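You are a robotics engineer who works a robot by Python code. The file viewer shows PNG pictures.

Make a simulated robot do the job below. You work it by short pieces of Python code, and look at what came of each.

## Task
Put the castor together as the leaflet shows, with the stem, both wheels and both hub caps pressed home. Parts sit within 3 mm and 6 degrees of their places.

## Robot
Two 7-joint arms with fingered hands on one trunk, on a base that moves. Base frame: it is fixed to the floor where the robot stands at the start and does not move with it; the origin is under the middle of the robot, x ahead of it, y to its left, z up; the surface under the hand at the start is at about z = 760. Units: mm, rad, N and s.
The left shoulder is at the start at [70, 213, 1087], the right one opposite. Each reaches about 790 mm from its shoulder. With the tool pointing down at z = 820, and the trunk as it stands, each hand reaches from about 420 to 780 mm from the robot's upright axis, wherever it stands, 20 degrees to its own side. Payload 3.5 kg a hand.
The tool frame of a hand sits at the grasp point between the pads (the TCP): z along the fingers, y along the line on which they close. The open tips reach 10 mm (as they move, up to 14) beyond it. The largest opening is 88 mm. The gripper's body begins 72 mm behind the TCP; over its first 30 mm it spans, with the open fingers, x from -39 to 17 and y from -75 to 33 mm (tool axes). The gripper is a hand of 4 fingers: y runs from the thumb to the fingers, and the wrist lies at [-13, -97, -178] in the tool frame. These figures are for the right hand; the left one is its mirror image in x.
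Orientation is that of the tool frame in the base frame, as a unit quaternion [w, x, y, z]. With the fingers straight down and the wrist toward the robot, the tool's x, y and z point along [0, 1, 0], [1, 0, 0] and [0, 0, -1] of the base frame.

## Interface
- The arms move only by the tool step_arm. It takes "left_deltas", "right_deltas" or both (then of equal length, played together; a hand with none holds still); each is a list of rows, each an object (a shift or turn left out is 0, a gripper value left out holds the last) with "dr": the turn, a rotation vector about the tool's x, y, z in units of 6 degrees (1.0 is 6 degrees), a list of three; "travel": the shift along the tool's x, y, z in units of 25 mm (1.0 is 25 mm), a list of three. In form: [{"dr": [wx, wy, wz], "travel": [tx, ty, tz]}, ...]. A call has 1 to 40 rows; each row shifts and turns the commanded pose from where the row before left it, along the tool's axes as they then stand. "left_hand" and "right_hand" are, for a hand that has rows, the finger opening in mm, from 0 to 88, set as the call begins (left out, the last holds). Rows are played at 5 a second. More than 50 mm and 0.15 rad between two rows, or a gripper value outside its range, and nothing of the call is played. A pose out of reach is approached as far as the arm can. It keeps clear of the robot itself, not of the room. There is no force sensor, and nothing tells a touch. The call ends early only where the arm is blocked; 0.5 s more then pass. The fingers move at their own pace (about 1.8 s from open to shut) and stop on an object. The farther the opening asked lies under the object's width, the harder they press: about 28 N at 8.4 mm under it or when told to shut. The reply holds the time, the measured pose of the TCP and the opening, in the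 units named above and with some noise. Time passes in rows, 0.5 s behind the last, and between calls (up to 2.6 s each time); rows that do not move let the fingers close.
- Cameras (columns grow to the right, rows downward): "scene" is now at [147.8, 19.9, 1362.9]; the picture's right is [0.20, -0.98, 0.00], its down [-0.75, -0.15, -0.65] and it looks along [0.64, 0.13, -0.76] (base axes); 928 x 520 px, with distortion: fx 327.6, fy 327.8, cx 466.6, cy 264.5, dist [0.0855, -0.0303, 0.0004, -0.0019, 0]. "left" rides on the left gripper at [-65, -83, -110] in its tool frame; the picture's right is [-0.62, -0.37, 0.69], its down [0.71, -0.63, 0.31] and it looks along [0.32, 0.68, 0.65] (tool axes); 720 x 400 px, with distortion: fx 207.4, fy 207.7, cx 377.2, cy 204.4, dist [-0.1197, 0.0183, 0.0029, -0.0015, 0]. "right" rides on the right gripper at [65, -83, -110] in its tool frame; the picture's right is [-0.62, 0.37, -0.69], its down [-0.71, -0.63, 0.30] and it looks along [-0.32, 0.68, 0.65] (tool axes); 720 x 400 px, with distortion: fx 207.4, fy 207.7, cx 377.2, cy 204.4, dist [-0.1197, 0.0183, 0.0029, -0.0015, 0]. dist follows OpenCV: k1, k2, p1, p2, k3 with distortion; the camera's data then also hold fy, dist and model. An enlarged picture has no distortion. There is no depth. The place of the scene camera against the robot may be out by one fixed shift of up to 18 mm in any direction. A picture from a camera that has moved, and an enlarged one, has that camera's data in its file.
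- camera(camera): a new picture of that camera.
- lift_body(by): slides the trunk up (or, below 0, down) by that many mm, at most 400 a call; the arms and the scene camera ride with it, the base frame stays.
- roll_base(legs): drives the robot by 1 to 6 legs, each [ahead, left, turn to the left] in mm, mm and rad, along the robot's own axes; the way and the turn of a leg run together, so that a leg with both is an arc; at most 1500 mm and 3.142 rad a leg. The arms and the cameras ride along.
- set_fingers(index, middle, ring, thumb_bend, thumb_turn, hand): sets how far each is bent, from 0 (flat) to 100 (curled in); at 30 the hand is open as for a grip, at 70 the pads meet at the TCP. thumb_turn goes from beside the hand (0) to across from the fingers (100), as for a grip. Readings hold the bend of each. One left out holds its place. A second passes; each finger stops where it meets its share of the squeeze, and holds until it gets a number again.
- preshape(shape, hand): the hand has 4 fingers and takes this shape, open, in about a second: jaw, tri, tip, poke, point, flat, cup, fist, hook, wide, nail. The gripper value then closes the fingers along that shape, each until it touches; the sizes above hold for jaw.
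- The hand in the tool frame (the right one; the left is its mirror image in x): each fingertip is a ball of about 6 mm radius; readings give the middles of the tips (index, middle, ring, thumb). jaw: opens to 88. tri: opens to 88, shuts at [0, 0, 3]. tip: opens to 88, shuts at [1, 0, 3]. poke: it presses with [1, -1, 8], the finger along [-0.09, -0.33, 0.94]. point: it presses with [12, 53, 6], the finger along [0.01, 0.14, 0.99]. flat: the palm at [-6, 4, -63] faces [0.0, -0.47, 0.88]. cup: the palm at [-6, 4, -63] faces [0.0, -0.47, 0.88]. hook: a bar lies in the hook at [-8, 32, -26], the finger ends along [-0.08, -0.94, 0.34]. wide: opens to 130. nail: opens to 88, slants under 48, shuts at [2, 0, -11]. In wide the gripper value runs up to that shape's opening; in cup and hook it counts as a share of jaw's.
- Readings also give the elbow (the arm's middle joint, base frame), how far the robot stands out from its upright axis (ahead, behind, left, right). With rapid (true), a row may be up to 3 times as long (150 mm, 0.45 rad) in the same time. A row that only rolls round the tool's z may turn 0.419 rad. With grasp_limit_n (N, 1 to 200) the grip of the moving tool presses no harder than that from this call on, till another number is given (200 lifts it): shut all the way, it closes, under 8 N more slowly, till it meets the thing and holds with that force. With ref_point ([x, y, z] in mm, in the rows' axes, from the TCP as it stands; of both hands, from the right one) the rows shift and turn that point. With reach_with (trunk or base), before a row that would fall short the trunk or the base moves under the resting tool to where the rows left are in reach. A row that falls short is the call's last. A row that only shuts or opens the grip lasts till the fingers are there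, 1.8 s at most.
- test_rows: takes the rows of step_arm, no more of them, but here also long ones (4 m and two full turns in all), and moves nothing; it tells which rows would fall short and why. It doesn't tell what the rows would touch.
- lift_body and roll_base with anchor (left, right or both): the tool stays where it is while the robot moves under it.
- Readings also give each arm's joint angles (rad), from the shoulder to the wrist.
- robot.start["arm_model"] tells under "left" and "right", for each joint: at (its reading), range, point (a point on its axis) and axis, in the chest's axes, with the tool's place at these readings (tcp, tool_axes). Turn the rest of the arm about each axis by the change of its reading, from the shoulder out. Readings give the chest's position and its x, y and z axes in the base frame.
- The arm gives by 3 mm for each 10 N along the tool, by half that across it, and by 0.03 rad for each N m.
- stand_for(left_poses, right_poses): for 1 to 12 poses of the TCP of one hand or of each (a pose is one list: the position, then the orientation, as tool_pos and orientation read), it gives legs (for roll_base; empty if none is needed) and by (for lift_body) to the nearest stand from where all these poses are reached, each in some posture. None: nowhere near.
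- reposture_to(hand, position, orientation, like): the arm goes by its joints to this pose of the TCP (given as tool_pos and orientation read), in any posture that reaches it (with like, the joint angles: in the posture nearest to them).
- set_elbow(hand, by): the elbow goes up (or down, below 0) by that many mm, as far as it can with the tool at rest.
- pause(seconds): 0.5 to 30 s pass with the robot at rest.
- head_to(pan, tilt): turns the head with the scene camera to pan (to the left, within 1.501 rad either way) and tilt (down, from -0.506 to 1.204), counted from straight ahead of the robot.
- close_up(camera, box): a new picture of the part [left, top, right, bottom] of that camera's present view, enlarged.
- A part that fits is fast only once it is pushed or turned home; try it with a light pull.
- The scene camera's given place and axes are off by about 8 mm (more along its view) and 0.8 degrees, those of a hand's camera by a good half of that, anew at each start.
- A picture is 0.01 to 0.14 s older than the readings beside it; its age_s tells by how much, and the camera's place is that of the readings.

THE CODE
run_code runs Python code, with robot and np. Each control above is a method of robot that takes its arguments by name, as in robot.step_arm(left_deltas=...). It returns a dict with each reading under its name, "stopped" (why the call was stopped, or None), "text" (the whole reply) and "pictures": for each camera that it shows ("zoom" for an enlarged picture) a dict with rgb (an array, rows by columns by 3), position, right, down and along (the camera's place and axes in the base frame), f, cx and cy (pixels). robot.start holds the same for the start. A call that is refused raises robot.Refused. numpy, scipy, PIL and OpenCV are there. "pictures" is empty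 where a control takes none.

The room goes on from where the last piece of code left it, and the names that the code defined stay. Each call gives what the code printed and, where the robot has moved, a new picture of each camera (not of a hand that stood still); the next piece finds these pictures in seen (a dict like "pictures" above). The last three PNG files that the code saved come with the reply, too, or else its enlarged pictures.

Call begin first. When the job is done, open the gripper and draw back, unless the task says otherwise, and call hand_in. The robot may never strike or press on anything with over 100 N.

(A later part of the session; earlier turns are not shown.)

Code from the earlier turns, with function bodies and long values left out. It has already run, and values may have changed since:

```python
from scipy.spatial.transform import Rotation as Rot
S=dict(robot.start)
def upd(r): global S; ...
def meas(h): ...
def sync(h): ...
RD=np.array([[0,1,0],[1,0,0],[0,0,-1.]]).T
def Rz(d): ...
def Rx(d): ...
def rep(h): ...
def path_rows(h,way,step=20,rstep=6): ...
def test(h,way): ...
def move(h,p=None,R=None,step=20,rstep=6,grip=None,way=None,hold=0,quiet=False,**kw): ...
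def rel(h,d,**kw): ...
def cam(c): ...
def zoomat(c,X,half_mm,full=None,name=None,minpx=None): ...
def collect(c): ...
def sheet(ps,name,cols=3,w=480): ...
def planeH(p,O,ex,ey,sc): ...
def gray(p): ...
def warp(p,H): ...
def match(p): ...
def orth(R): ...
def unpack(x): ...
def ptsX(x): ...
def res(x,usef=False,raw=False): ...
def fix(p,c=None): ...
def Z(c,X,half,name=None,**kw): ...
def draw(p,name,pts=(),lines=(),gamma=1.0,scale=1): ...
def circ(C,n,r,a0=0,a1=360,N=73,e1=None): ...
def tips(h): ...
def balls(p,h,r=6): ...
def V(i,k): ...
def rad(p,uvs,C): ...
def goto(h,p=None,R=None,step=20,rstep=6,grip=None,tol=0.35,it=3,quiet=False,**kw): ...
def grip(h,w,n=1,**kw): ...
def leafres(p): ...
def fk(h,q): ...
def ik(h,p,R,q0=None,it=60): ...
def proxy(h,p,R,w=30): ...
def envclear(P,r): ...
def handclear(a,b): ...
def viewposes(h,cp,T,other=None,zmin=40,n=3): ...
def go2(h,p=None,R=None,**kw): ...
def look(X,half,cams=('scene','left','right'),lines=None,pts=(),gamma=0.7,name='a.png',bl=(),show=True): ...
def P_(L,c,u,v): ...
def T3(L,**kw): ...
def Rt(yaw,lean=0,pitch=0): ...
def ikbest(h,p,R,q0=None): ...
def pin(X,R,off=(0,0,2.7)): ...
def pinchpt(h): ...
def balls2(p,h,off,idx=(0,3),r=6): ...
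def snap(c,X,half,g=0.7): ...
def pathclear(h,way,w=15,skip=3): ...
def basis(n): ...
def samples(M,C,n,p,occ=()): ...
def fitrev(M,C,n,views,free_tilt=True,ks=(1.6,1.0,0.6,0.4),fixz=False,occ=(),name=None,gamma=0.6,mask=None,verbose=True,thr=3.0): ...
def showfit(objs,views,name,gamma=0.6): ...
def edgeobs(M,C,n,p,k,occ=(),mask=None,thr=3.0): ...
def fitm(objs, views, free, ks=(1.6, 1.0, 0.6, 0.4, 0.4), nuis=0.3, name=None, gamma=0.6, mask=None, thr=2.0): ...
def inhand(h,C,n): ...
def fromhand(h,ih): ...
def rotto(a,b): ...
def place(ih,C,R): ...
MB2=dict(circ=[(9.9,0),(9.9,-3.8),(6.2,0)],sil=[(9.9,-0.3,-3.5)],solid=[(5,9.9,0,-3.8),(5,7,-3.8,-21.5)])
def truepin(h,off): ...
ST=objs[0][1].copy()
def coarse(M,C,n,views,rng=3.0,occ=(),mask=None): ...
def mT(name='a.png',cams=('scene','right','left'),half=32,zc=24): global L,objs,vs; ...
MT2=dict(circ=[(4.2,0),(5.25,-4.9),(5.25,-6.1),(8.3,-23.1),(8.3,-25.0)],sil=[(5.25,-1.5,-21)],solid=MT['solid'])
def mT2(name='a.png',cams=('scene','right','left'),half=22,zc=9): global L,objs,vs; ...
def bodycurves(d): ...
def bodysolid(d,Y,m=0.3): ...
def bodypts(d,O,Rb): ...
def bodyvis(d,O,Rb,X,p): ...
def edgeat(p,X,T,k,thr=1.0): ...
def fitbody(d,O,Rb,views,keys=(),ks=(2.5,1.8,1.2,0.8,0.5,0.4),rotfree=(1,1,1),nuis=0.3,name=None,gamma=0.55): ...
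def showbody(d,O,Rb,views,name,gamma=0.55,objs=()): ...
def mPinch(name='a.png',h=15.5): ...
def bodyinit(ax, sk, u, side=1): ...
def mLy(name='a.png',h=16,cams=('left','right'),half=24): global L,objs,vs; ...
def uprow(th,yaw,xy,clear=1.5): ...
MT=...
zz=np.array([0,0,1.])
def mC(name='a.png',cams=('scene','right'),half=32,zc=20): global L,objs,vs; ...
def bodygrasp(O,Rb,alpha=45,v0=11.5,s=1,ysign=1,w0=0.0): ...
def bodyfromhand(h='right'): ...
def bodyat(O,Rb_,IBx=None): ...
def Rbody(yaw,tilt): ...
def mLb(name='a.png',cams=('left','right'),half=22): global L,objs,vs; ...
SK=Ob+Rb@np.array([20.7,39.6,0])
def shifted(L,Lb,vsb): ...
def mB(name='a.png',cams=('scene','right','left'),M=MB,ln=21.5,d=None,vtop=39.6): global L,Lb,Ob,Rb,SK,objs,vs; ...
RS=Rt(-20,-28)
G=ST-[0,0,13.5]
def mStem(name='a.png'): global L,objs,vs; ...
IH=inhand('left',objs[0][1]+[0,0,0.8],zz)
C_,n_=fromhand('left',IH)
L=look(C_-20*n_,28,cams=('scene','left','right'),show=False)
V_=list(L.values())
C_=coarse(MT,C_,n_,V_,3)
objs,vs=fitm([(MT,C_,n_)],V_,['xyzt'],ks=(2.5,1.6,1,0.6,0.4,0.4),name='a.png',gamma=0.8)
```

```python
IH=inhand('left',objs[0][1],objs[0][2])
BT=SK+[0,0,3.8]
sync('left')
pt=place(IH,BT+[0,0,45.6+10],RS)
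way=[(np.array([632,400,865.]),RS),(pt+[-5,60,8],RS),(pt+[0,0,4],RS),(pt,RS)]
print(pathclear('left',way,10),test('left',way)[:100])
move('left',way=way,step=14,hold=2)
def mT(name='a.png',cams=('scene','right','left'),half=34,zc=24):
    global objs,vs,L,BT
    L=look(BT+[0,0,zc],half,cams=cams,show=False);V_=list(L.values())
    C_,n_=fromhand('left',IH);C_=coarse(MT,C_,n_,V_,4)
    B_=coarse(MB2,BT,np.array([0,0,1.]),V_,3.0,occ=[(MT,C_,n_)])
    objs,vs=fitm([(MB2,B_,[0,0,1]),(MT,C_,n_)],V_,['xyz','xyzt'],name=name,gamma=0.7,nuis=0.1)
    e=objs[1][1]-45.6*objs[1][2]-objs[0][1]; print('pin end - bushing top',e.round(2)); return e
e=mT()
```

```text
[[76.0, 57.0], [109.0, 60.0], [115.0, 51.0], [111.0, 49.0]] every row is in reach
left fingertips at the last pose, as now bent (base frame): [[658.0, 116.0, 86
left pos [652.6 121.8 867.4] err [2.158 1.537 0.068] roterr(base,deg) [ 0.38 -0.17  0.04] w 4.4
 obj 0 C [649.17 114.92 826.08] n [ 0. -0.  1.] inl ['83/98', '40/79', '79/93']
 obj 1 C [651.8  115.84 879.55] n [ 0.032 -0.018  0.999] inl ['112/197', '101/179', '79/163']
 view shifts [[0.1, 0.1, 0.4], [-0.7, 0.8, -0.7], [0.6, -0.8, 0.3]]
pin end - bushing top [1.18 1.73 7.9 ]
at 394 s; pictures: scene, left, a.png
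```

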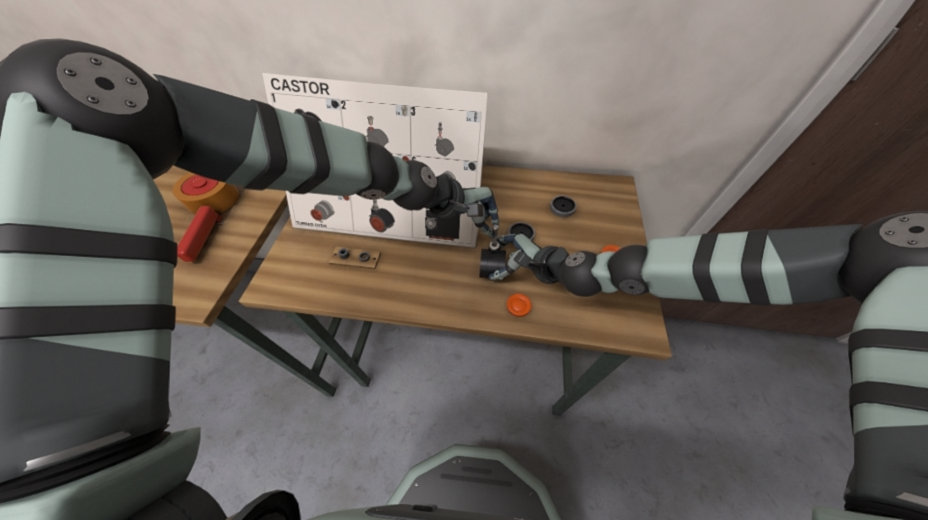

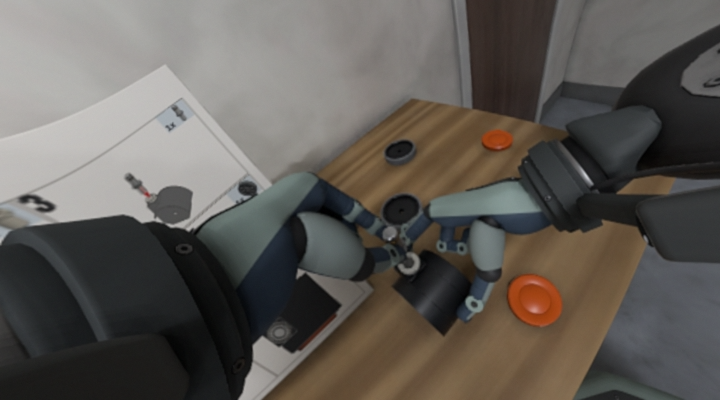

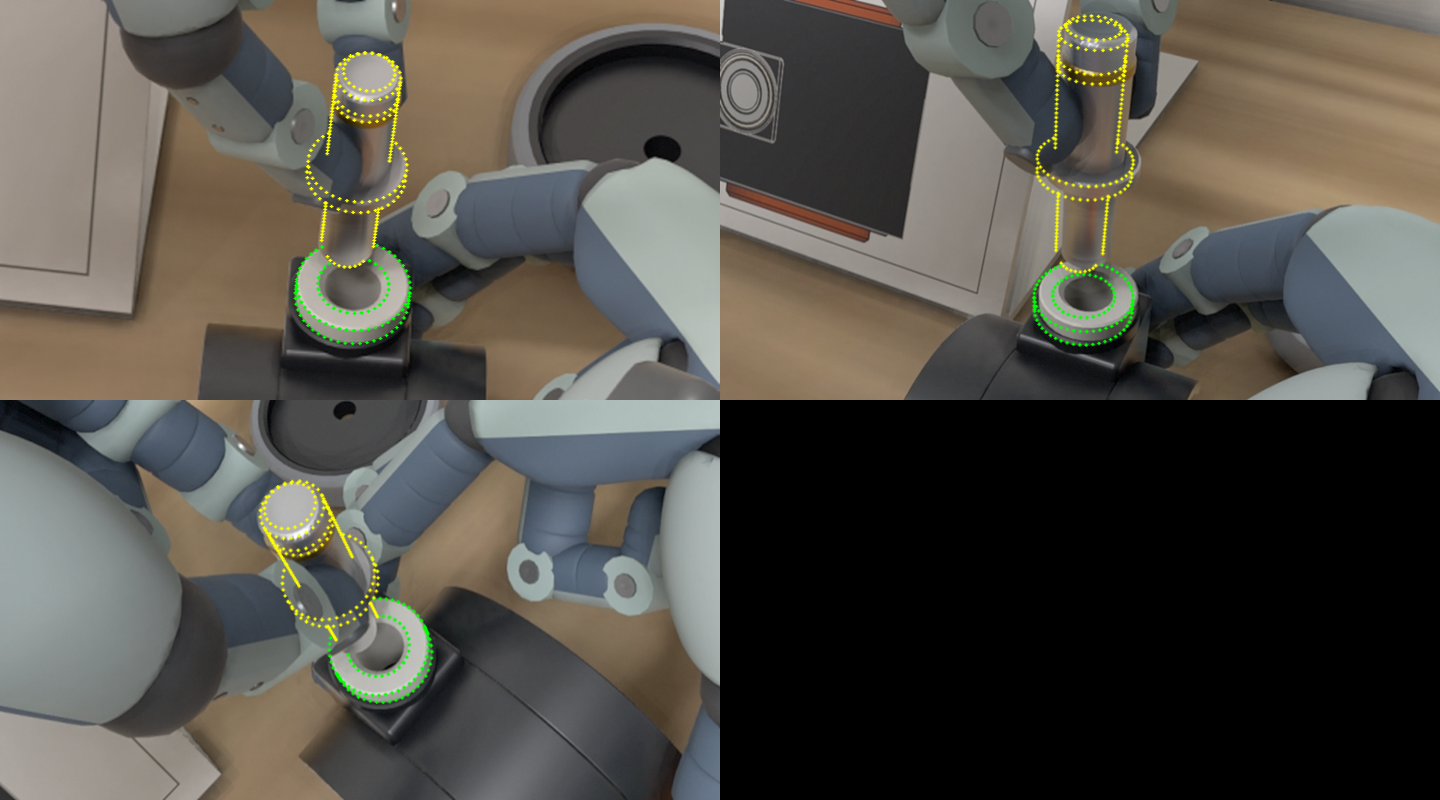

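```python
BT=objs[0][1].copy();IH=inhand('left',objs[1][1],objs[1][2])
rel('left',[-1.0,-1.1,-5.2])
e=mT(half=31)
L2=look(BT+[0,0,4],14,name='b.png')
```

```text
left pos [652.2 122.6 860.7] err [ 2.758  3.437 -1.432] roterr(base,deg) [ 0.38 -0.17  0.04] w 4.4
 obj 0 C [650.08 114.7  824.74] n [-0. -0.  1.] inl ['85/100', '41/73', '75/91']
 obj 1 C [651.88 115.35 874.02] n [ 0.03  -0.012  0.999] inl ['110/193', '80/161', '81/159']
 view shifts [[-0.0, -0.1, 0.1], [-0.8, 0.1, -0.8], [0.8, 0.0, 0.7]]
pin end - bushing top [0.44 1.18 3.71]
at 394 s; pictures: scene, left, a.png, b.png
```

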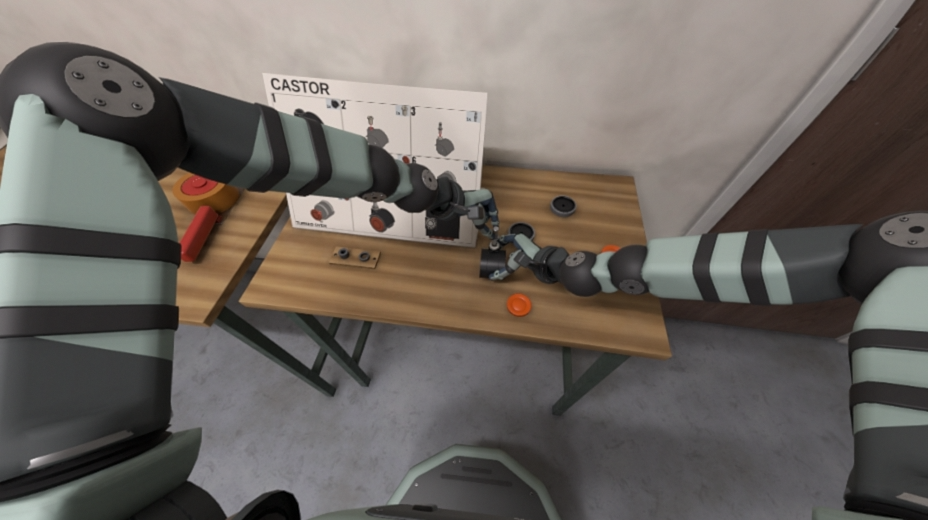

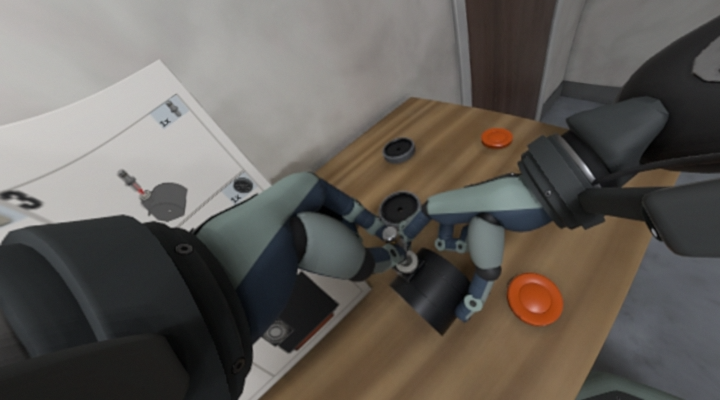

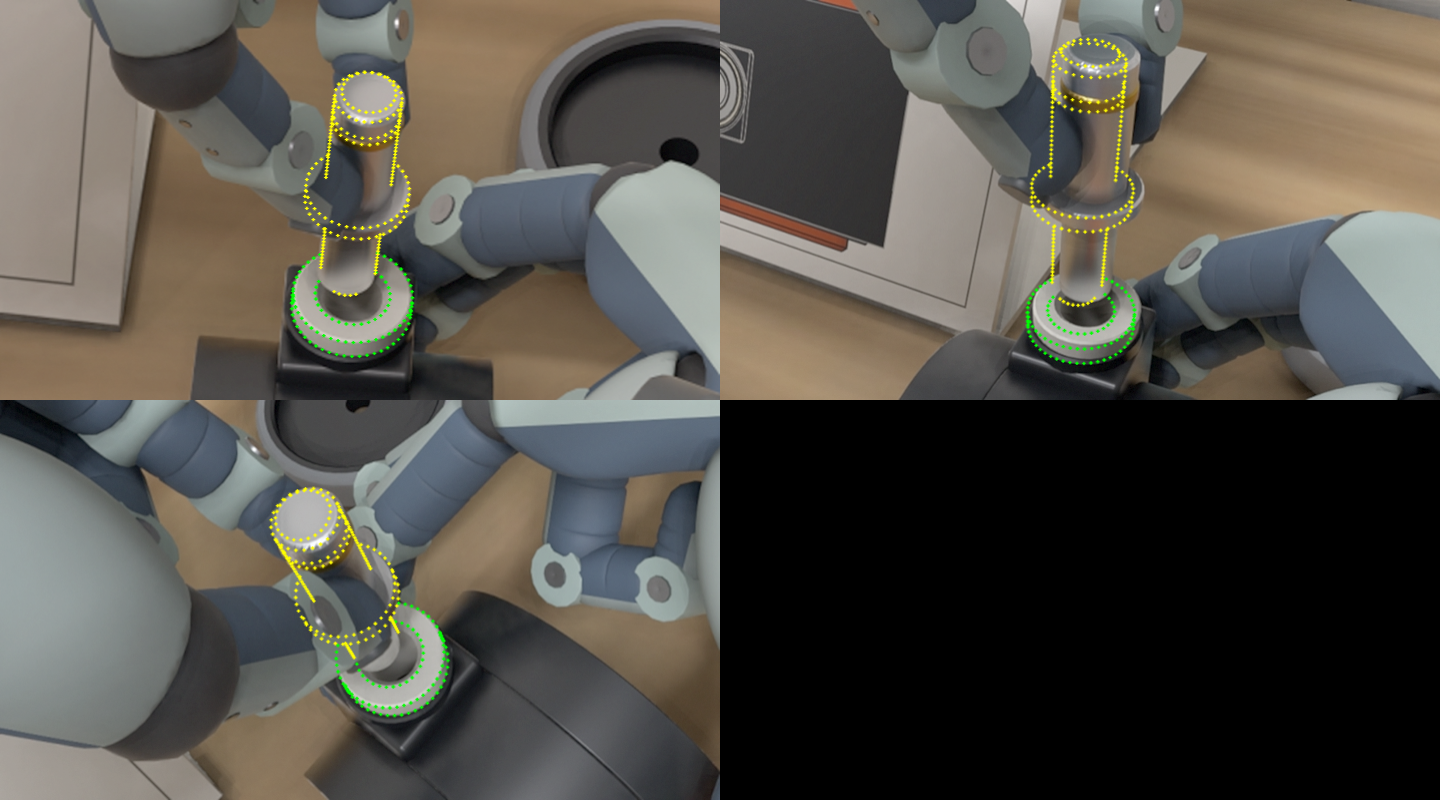

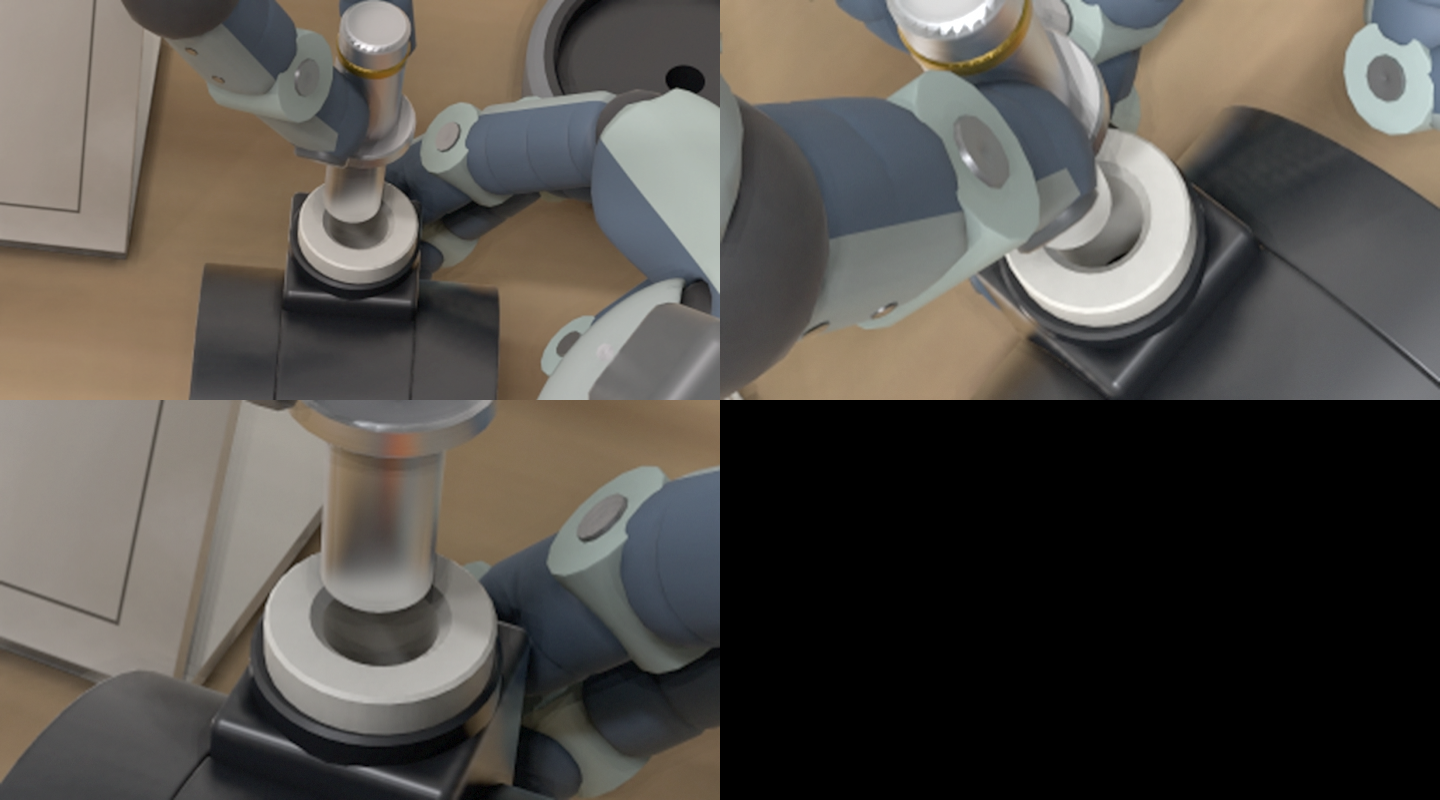

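```python
rel('left',[-0.9,-0.8,-1])
rel('left',[0,0,-4.5],step=2.5)
L2=look(BT+[0,0,8],20,name='b.png')
```

```text
left pos [650.9 119.2 860.4] err [ 2.358  0.837 -0.732] roterr(base,deg) [ 0.33 -0.1  -0.04] w 4.4
left pos [650.5 119.1 856.7] err [1.958 0.737 0.068] roterr(base,deg) [ 0.18  0.06 -0.16] w 4.4
at 395 s; pictures: scene, left, b.png
```

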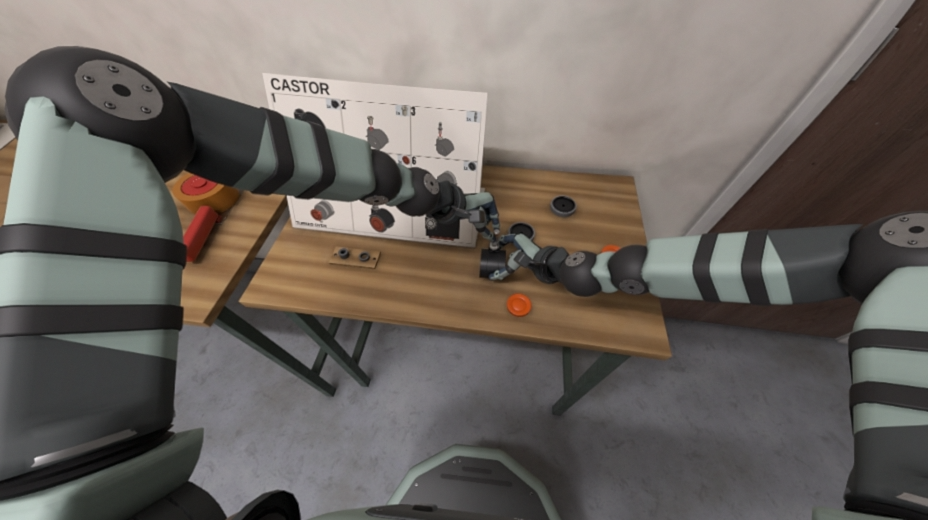

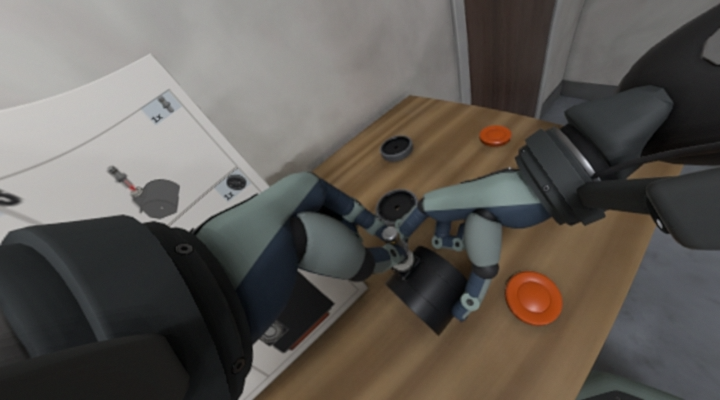

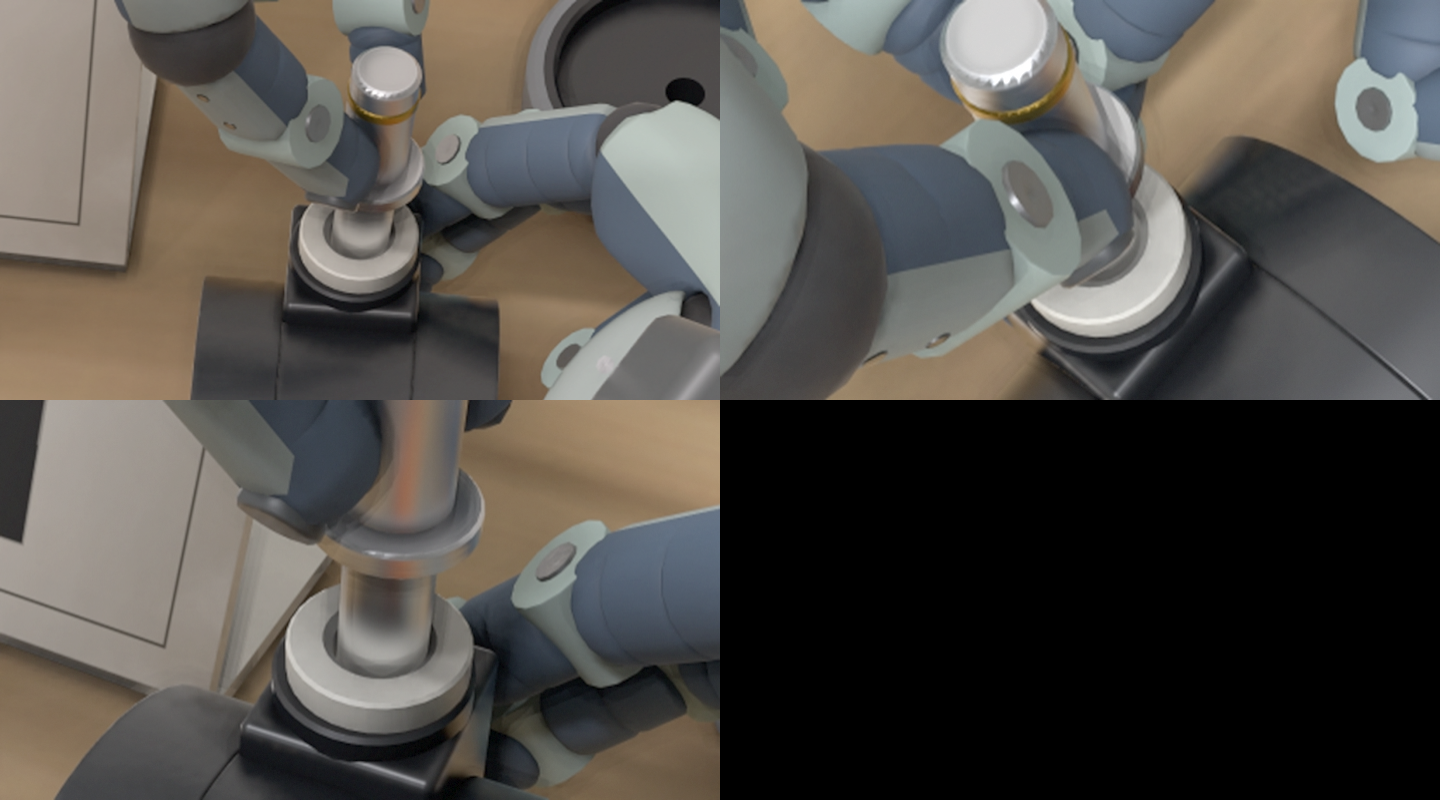

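```python
rel('left',[-0.3,0.9,-2])
rel('left',[0,0,-5],step=2.5)
def mT(name='a.png',cams=('scene','right','left'),half=34,zc=24,M=MT):
    global objs,vs,L,BT
    L=look(BT+[0,0,zc],half,cams=cams,show=False);V_=list(L.values())
    C_,n_=fromhand('left',IH)
    # register every view on the bushing first
    for p in V_:
        B_=coarse(MB2,BT,zz,[p],3.0,occ=[(M,C_,n_)]); p['position']=p['position']-(B_-BT)
    C_=coarse(M,C_,n_,V_,3)
    objs,vs=fitm([(MB2,BT,[0,0,1]),(M,C_,n_)],V_,['xyz','xyzt'],name=name,gamma=0.7,nuis=0.1)
    e=objs[1][1]-45.6*objs[1][2]-objs[0][1]; print('pin end - bushing top',e.round(2),'top-bushing',(objs[1][1]-objs[0][1]).round(2)); return e
e=mT(half=26,zc=17,M=MT2)
```

```text
left pos [649.3 121.2 855.3] err [1.058 1.937 0.668] roterr(base,deg) [0.25 0.01 0.01] w 4.4
left pos [649.6 120.4 848.7] err [ 1.358  1.137 -0.932] roterr(base,deg) [ 0.22 -0.15  0.05] w 4.4
 obj 0 C [649.35 114.82 825.77] n [-0. -0.  1.] inl ['69/83', '70/90', '59/69']
 obj 1 C [649.4  114.4  859.94] n [ 0.007 -0.013  1.   ] inl ['84/145', '89/128', '78/132']
 view shifts [[-0.1, -0.1, 0.1], [0.2, -0.1, -0.1], [-0.1, 0.2, 0.1]]
pin end - bushing top [ -0.27   0.16 -11.43] top-bushing [ 0.05 -0.42 34.17]
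at 397 s; pictures: scene, left, a.png
```

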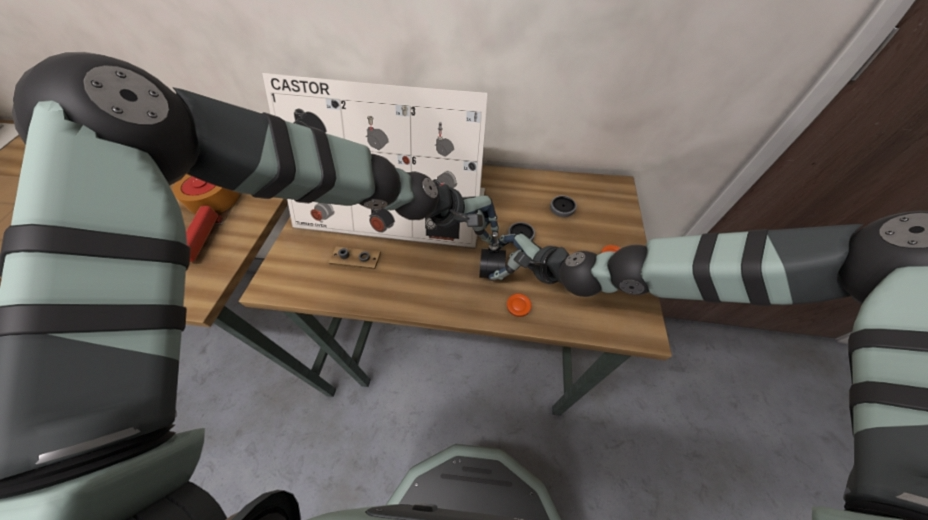

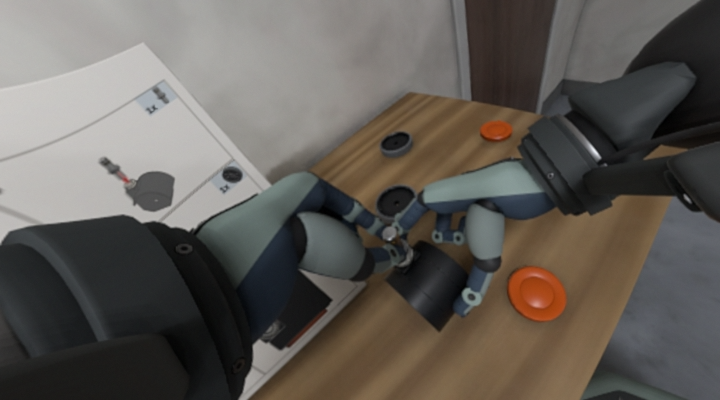

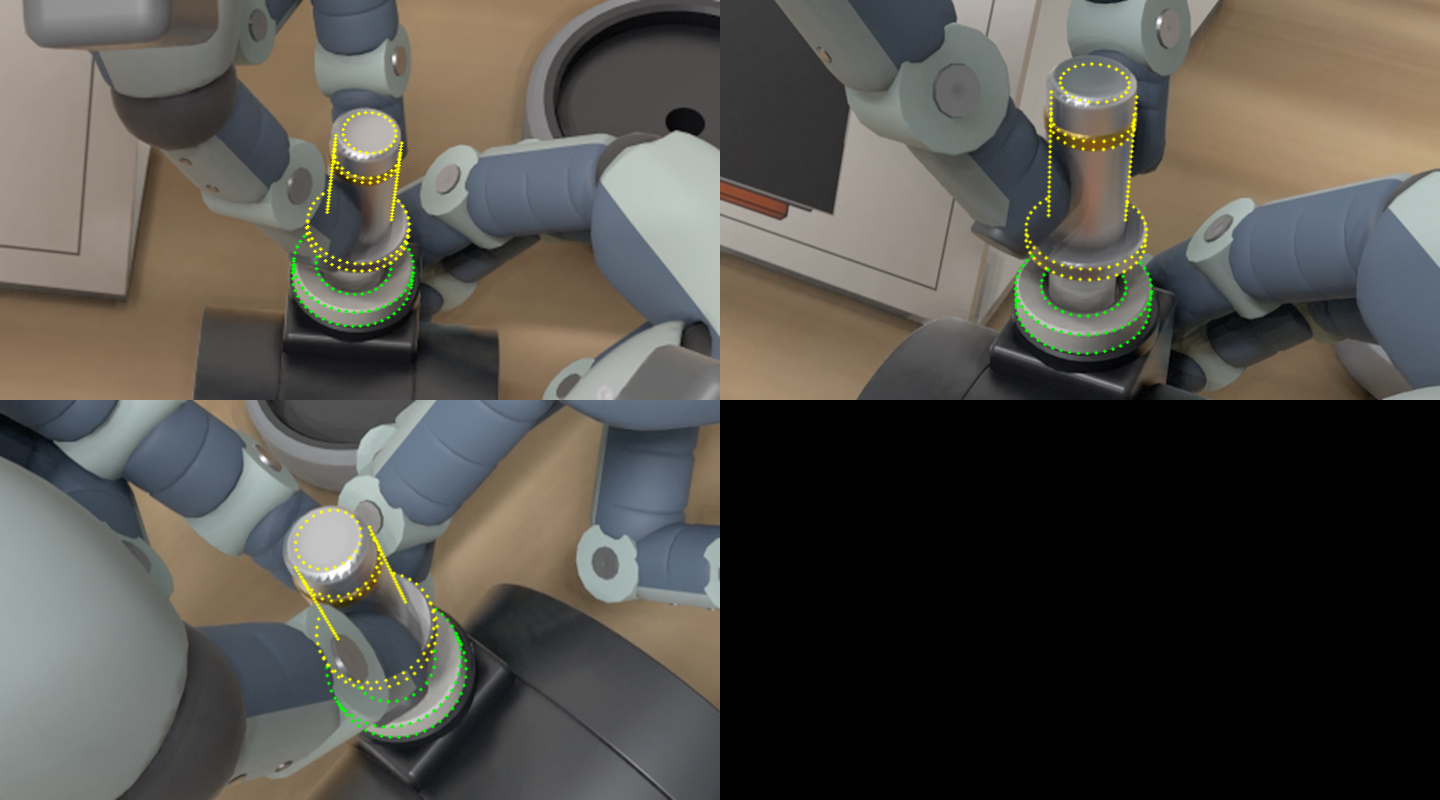

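```python
rel('left',[0,0.2,-7],step=2.5)
e=mT(half=22,zc=13,M=MT2,name='b.png')
grip('left',16,3); grip('left',30,3)
rel('left',[0,12,35],step=10)
```

```text
left pos [650.5 121.  842.1] err [ 2.258  1.537 -0.532] roterr(base,deg) [ 0.31 -0.12 -0.13] w 4.4
 obj 0 C [649.28 114.9  825.96] n [-0. -0.  1.] inl ['50/63', '53/64', '31/46']
 obj 1 C [649.81 114.13 851.13] n [0.067 0.026 0.997] inl ['78/132', '72/130', '69/124']
 view shifts [[-0.1, -0.0, -0.0], [0.1, 0.1, -0.1], [-0.0, -0.0, 0.1]]
pin end - bushing top [ -2.52  -1.97 -20.32] top-bushing [ 0.54 -0.77 25.17]
left w 14.9 [[-0.6, 14.2, 3.8], [6.3, -3.3, -39.1], [21.2, -5.8, -46.9], [-0.4, -13.5, 2.5]] [61.0, 93.0, 95.0, 62.0, 100.0]
left w 31.0 [[0.9, 20.8, 3.0], [6.3, -3.3, -39.1], [21.2, -5.8, -46.9], [0.2, -20.9, 2.0]] [56.0, 93.0, 95.0, 56.0, 100.0]
left pos [649.5 132.9 875.7] err [ 1.258  1.437 -1.932] roterr(base,deg) [0.25 0.01 0.01] w 31.0
at 402 s; pictures: scene, left, b.png
```

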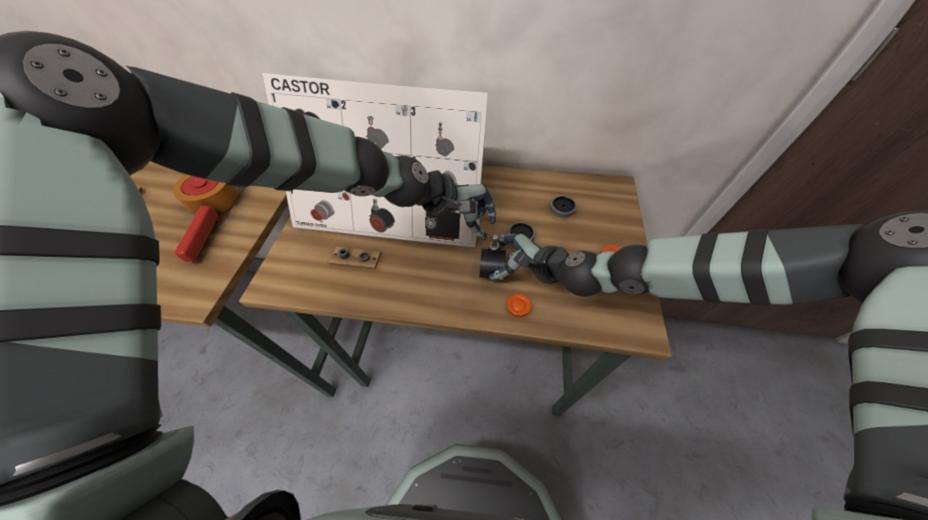

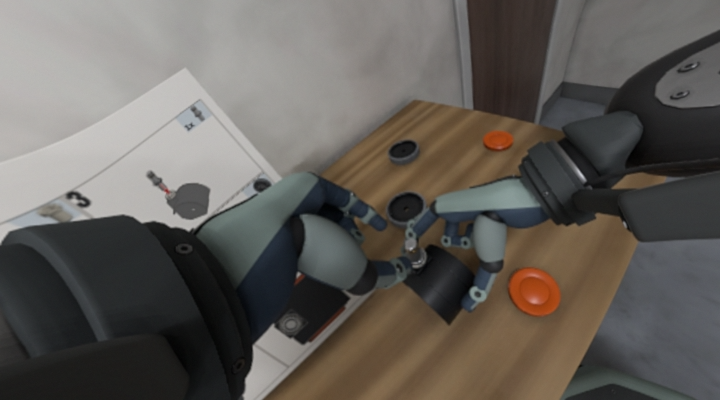

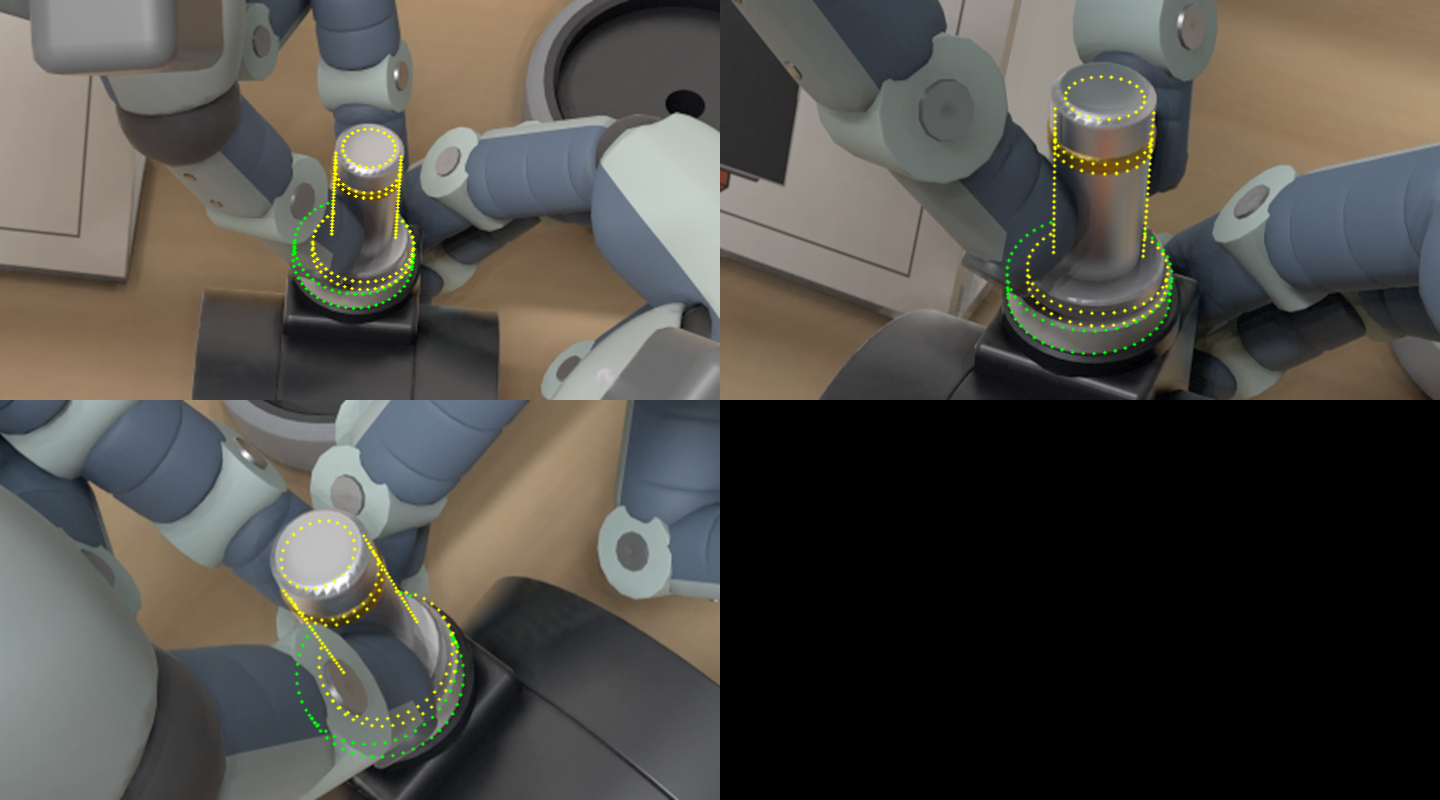

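```python
def mSt(name='a.png',cams=('scene','right','left'),half=18,h0=26.3):
    global objs,vs,L
    L=look(BT+[0,0,11],half,cams=cams,show=False);V_=list(L.values())
    C_=BT+[0,0,h0]
    for p in V_:
        B_=coarse(MB2,BT,zz,[p],3.0,occ=[(MT2,C_,zz)]); p['position']=p['position']-(B_-BT)
    objs,vs=fitm([(MB2,BT,[0,0,1]),(MT2,C_,zz)],V_,['xyz','xyzt'],name=name,gamma=0.7,nuis=0.1)
    print('top-bushing',(objs[1][1]-objs[0][1]).round(2))
mSt()
L0s=look(BT+[0,0,2],12,name='b.png',gamma=0.8)
```

```text
obj 0 C [649.22 114.83 826.12] n [-0. -0.  1.] inl ['70/71', '66/68', '51/55']
 obj 1 C [648.64 114.43 852.53] n [-0.037 -0.006  0.999] inl ['75/156', '90/153', '93/150']
 view shifts [[-0.1, 0.1, 0.1], [0.0, -0.0, 0.0], [0.1, -0.0, -0.1]]
top-bushing [-0.58 -0.4  26.41]
at 402 s; pictures: a.png, b.png
```

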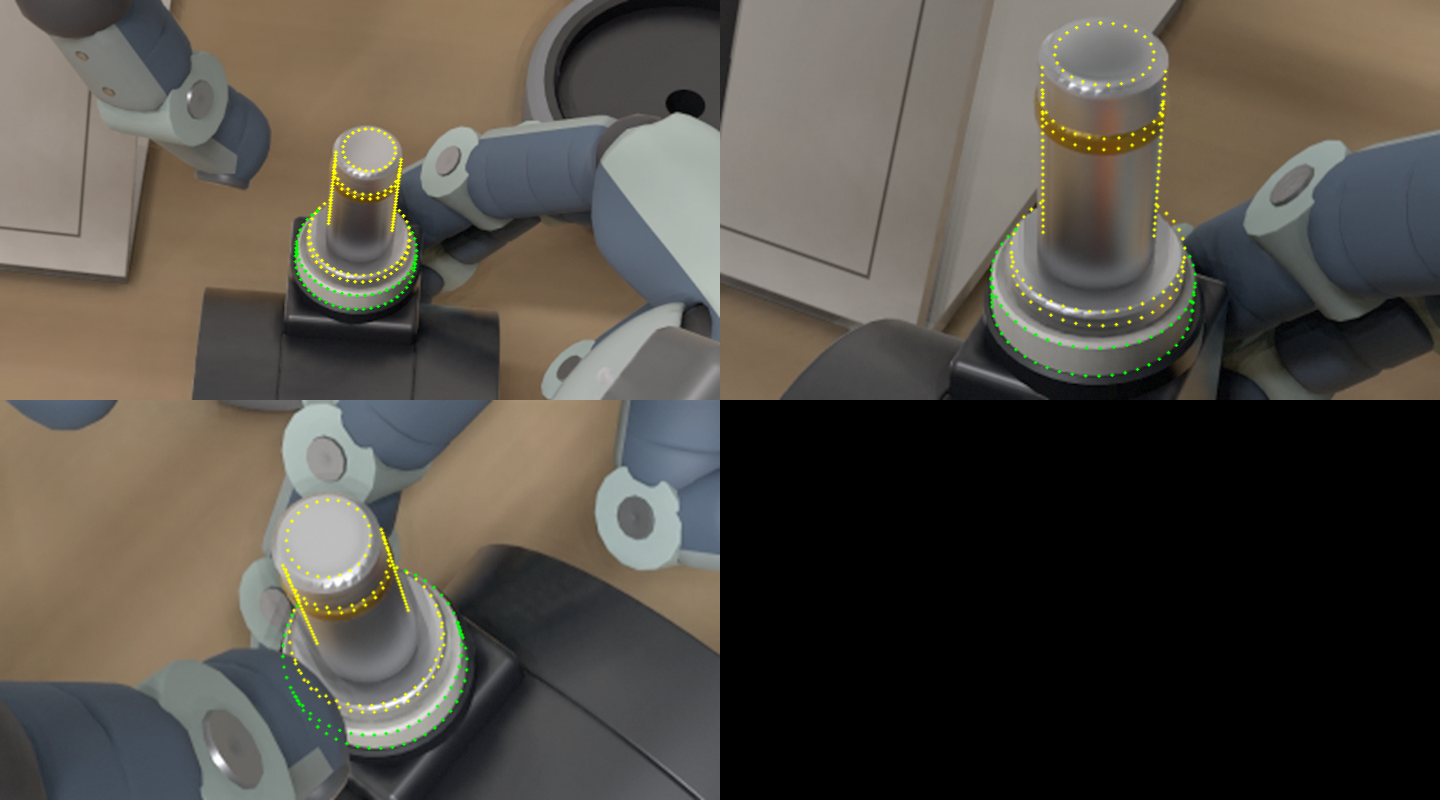

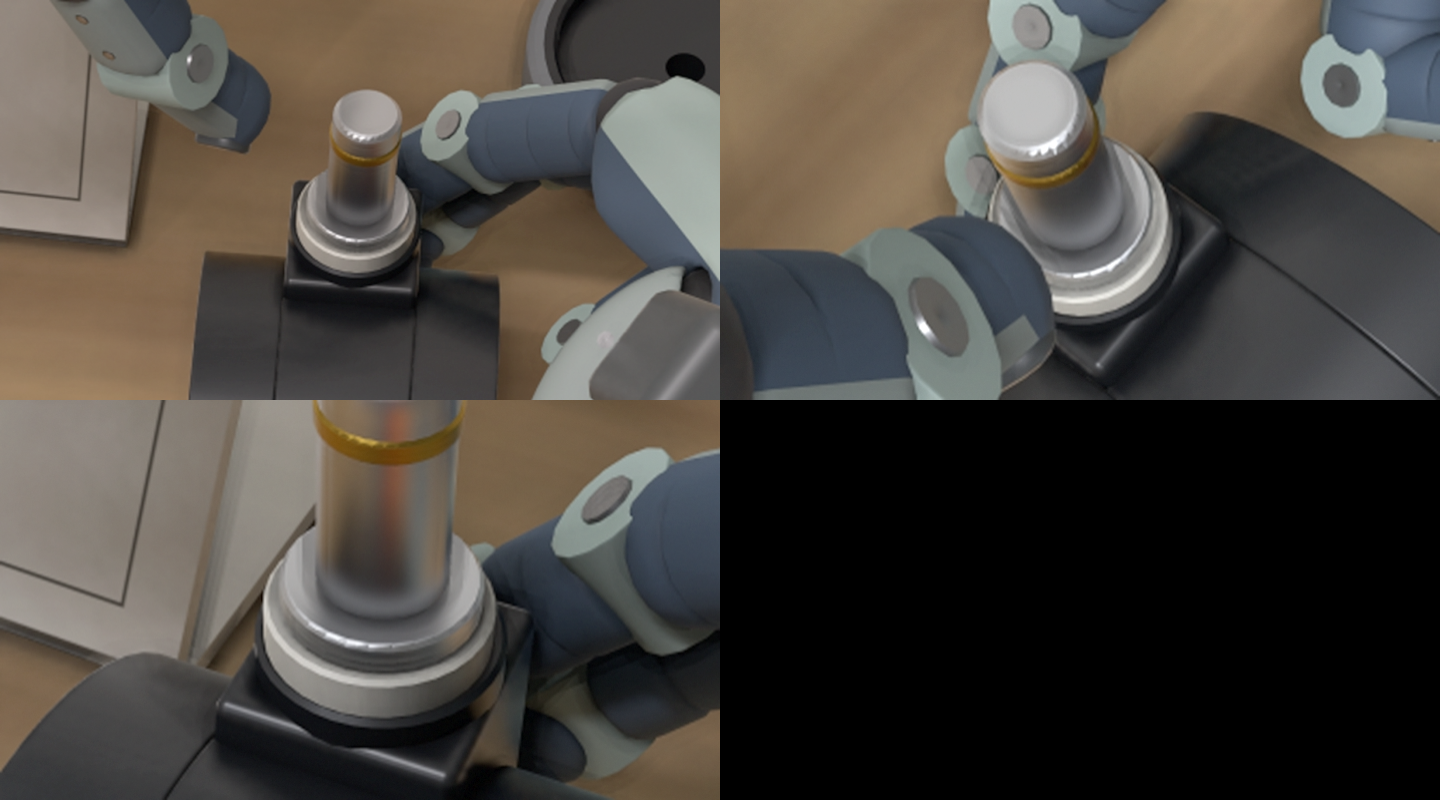

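```python
STP=objs[1][1].copy()
fd=np.array([0.09,-0.33,0.94]);fd/=np.linalg.norm(fd)
def Rpoke(yaw,h='left',lean=0):
    f=fd*[1 if h=='left' else -1,1,1]
    R0=Rz(yaw)@RD; v=R0@f; t=Rx(lean)@-zz
    ax=np.cross(v,t); return Rot.from_rotvec(ax/np.linalg.norm(ax)*np.arccos(v@t)).as_matrix()@R0
pr,Rr=meas('right');oth=proxy('right',pr,Rr,60)
for yaw in (0,-20,-40,-60,-75,-90):
    R=Rpoke(yaw);p=STP-R@np.array([-1,-1,8.])
    px=proxy('left',p,R,0);q,e,mg=ik('left',p,R)
    print(yaw,np.round(envclear(*[a[3:] for a in px])),round(handclear(px,oth)),round(e,4),round(mg,2),'cam',(p+R@[-65,-83,-110]).round(),'wrist',(p+R@[13,-97,-178]).round())
print(oth[0].round())
rel('left',[-10,20,25])
upd(robot.preshape(shape='poke',hand='left'))
print(S['left_fingertips'],S['left_bend'])
```

```text
0 [106.  72.] -25 0.0 0.3 cam [531.  60. 942.] wrist [497. 144. 994.]
-20 [106.  70.] -9 0.0007 0.52 cam [520. 103. 942.] wrist [516. 194. 994.]
-40 [106.  64.] 21 0.0 0.67 cam [524. 148. 942.] wrist [551. 234. 994.]
-60 [106.  60.] 19 0.0007 0.72 cam [543. 189. 942.] wrist [598. 260. 994.]
-75 [106.  58.] 18 0.0 0.7 cam [566. 214. 942.] wrist [638. 269. 994.]
-90 [106.  58.] 18 0.0005 0.65 cam [594. 232. 942.] wrist [678. 266. 994.]
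[[662. 116. 793.]
 [662. 106. 783.]
 [590. 116. 796.]
 [675.  96. 813.]
 [673.  78. 802.]
 [581.  96. 816.]
 [593.  73. 835.]
 [646.  69. 843.]
 [645.  51. 826.]
 [614.  42. 853.]
 [579.  24. 872.]
 [555.  -2. 896.]
 [534. -21. 917.]
 [543.  76. 929.]
 [527.  36. 935.]]
left pos [641.3 150.9 902.5] err [ 3.058 -0.563 -0.132] roterr(base,deg) [ 0.23 -0.01 -0.08] w 31.0
[[-1.1, 3.2, 3.4], [7.5, -3.1, -37.2], [20.8, -6.2, -40.7], [-10.6, 2.1, -31.0]] [70.0, 91.0, 91.0, 100.0, 90.0]
at 405 s; pictures: scene, left
```

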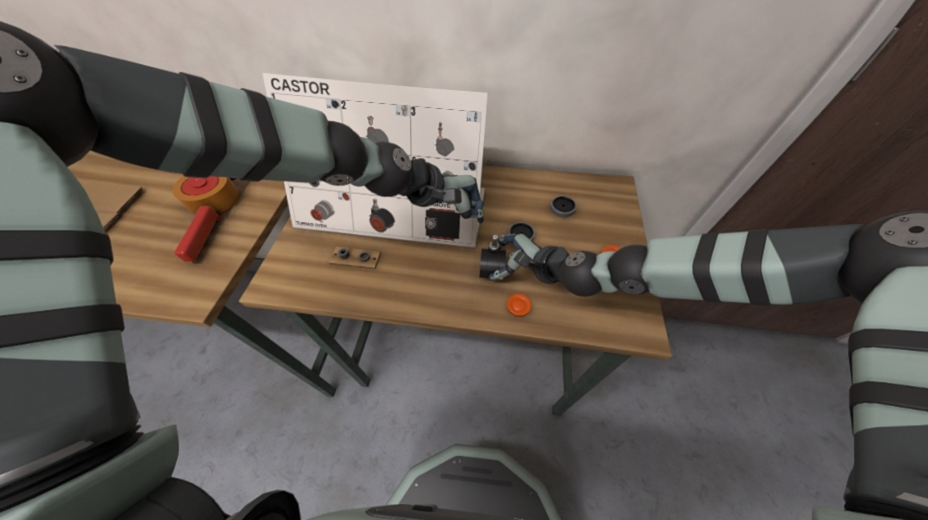

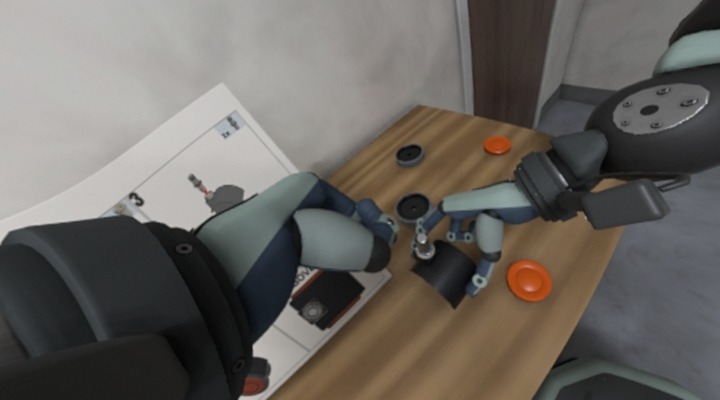

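```python
RP=Rpoke(-45)
tipc=np.array([-1.1,2.0,3.0])   # ball centre
pp=STP+[-1,0,6+12]-RP@tipc
sync('left')
way=[(pp+[-5,10,22],RP),(pp,RP)]
print(pathclear('left',way,0),test('left',way)[:60])
move('left',way=way,step=12,hold=2,grasp_limit_n=200)
print(tips('left'),S['left_bend'])
L=look(STP+[0,0,7],22,bl=('left',),pts=[STP,STP+[0,0,12]])
```

```text
[[140.0, 80.0], [118.0, 71.0]] every row is in reach
left fingertips at the last pose, as n
left pos [644.3 117.6 871.3] err [-2.261  0.202 -1.291] roterr(base,deg) [-0.04  0.16  0.35] w 0.0
[[642.662 114.889 869.627]
 [641.336 136.732 906.329]
 [647.331 150.186 911.14 ]
 [632.894 126.351 902.662]] [71.0, 93.0, 95.0, 100.0, 100.0]
at 407 s; pictures: scene, left, a.png
```

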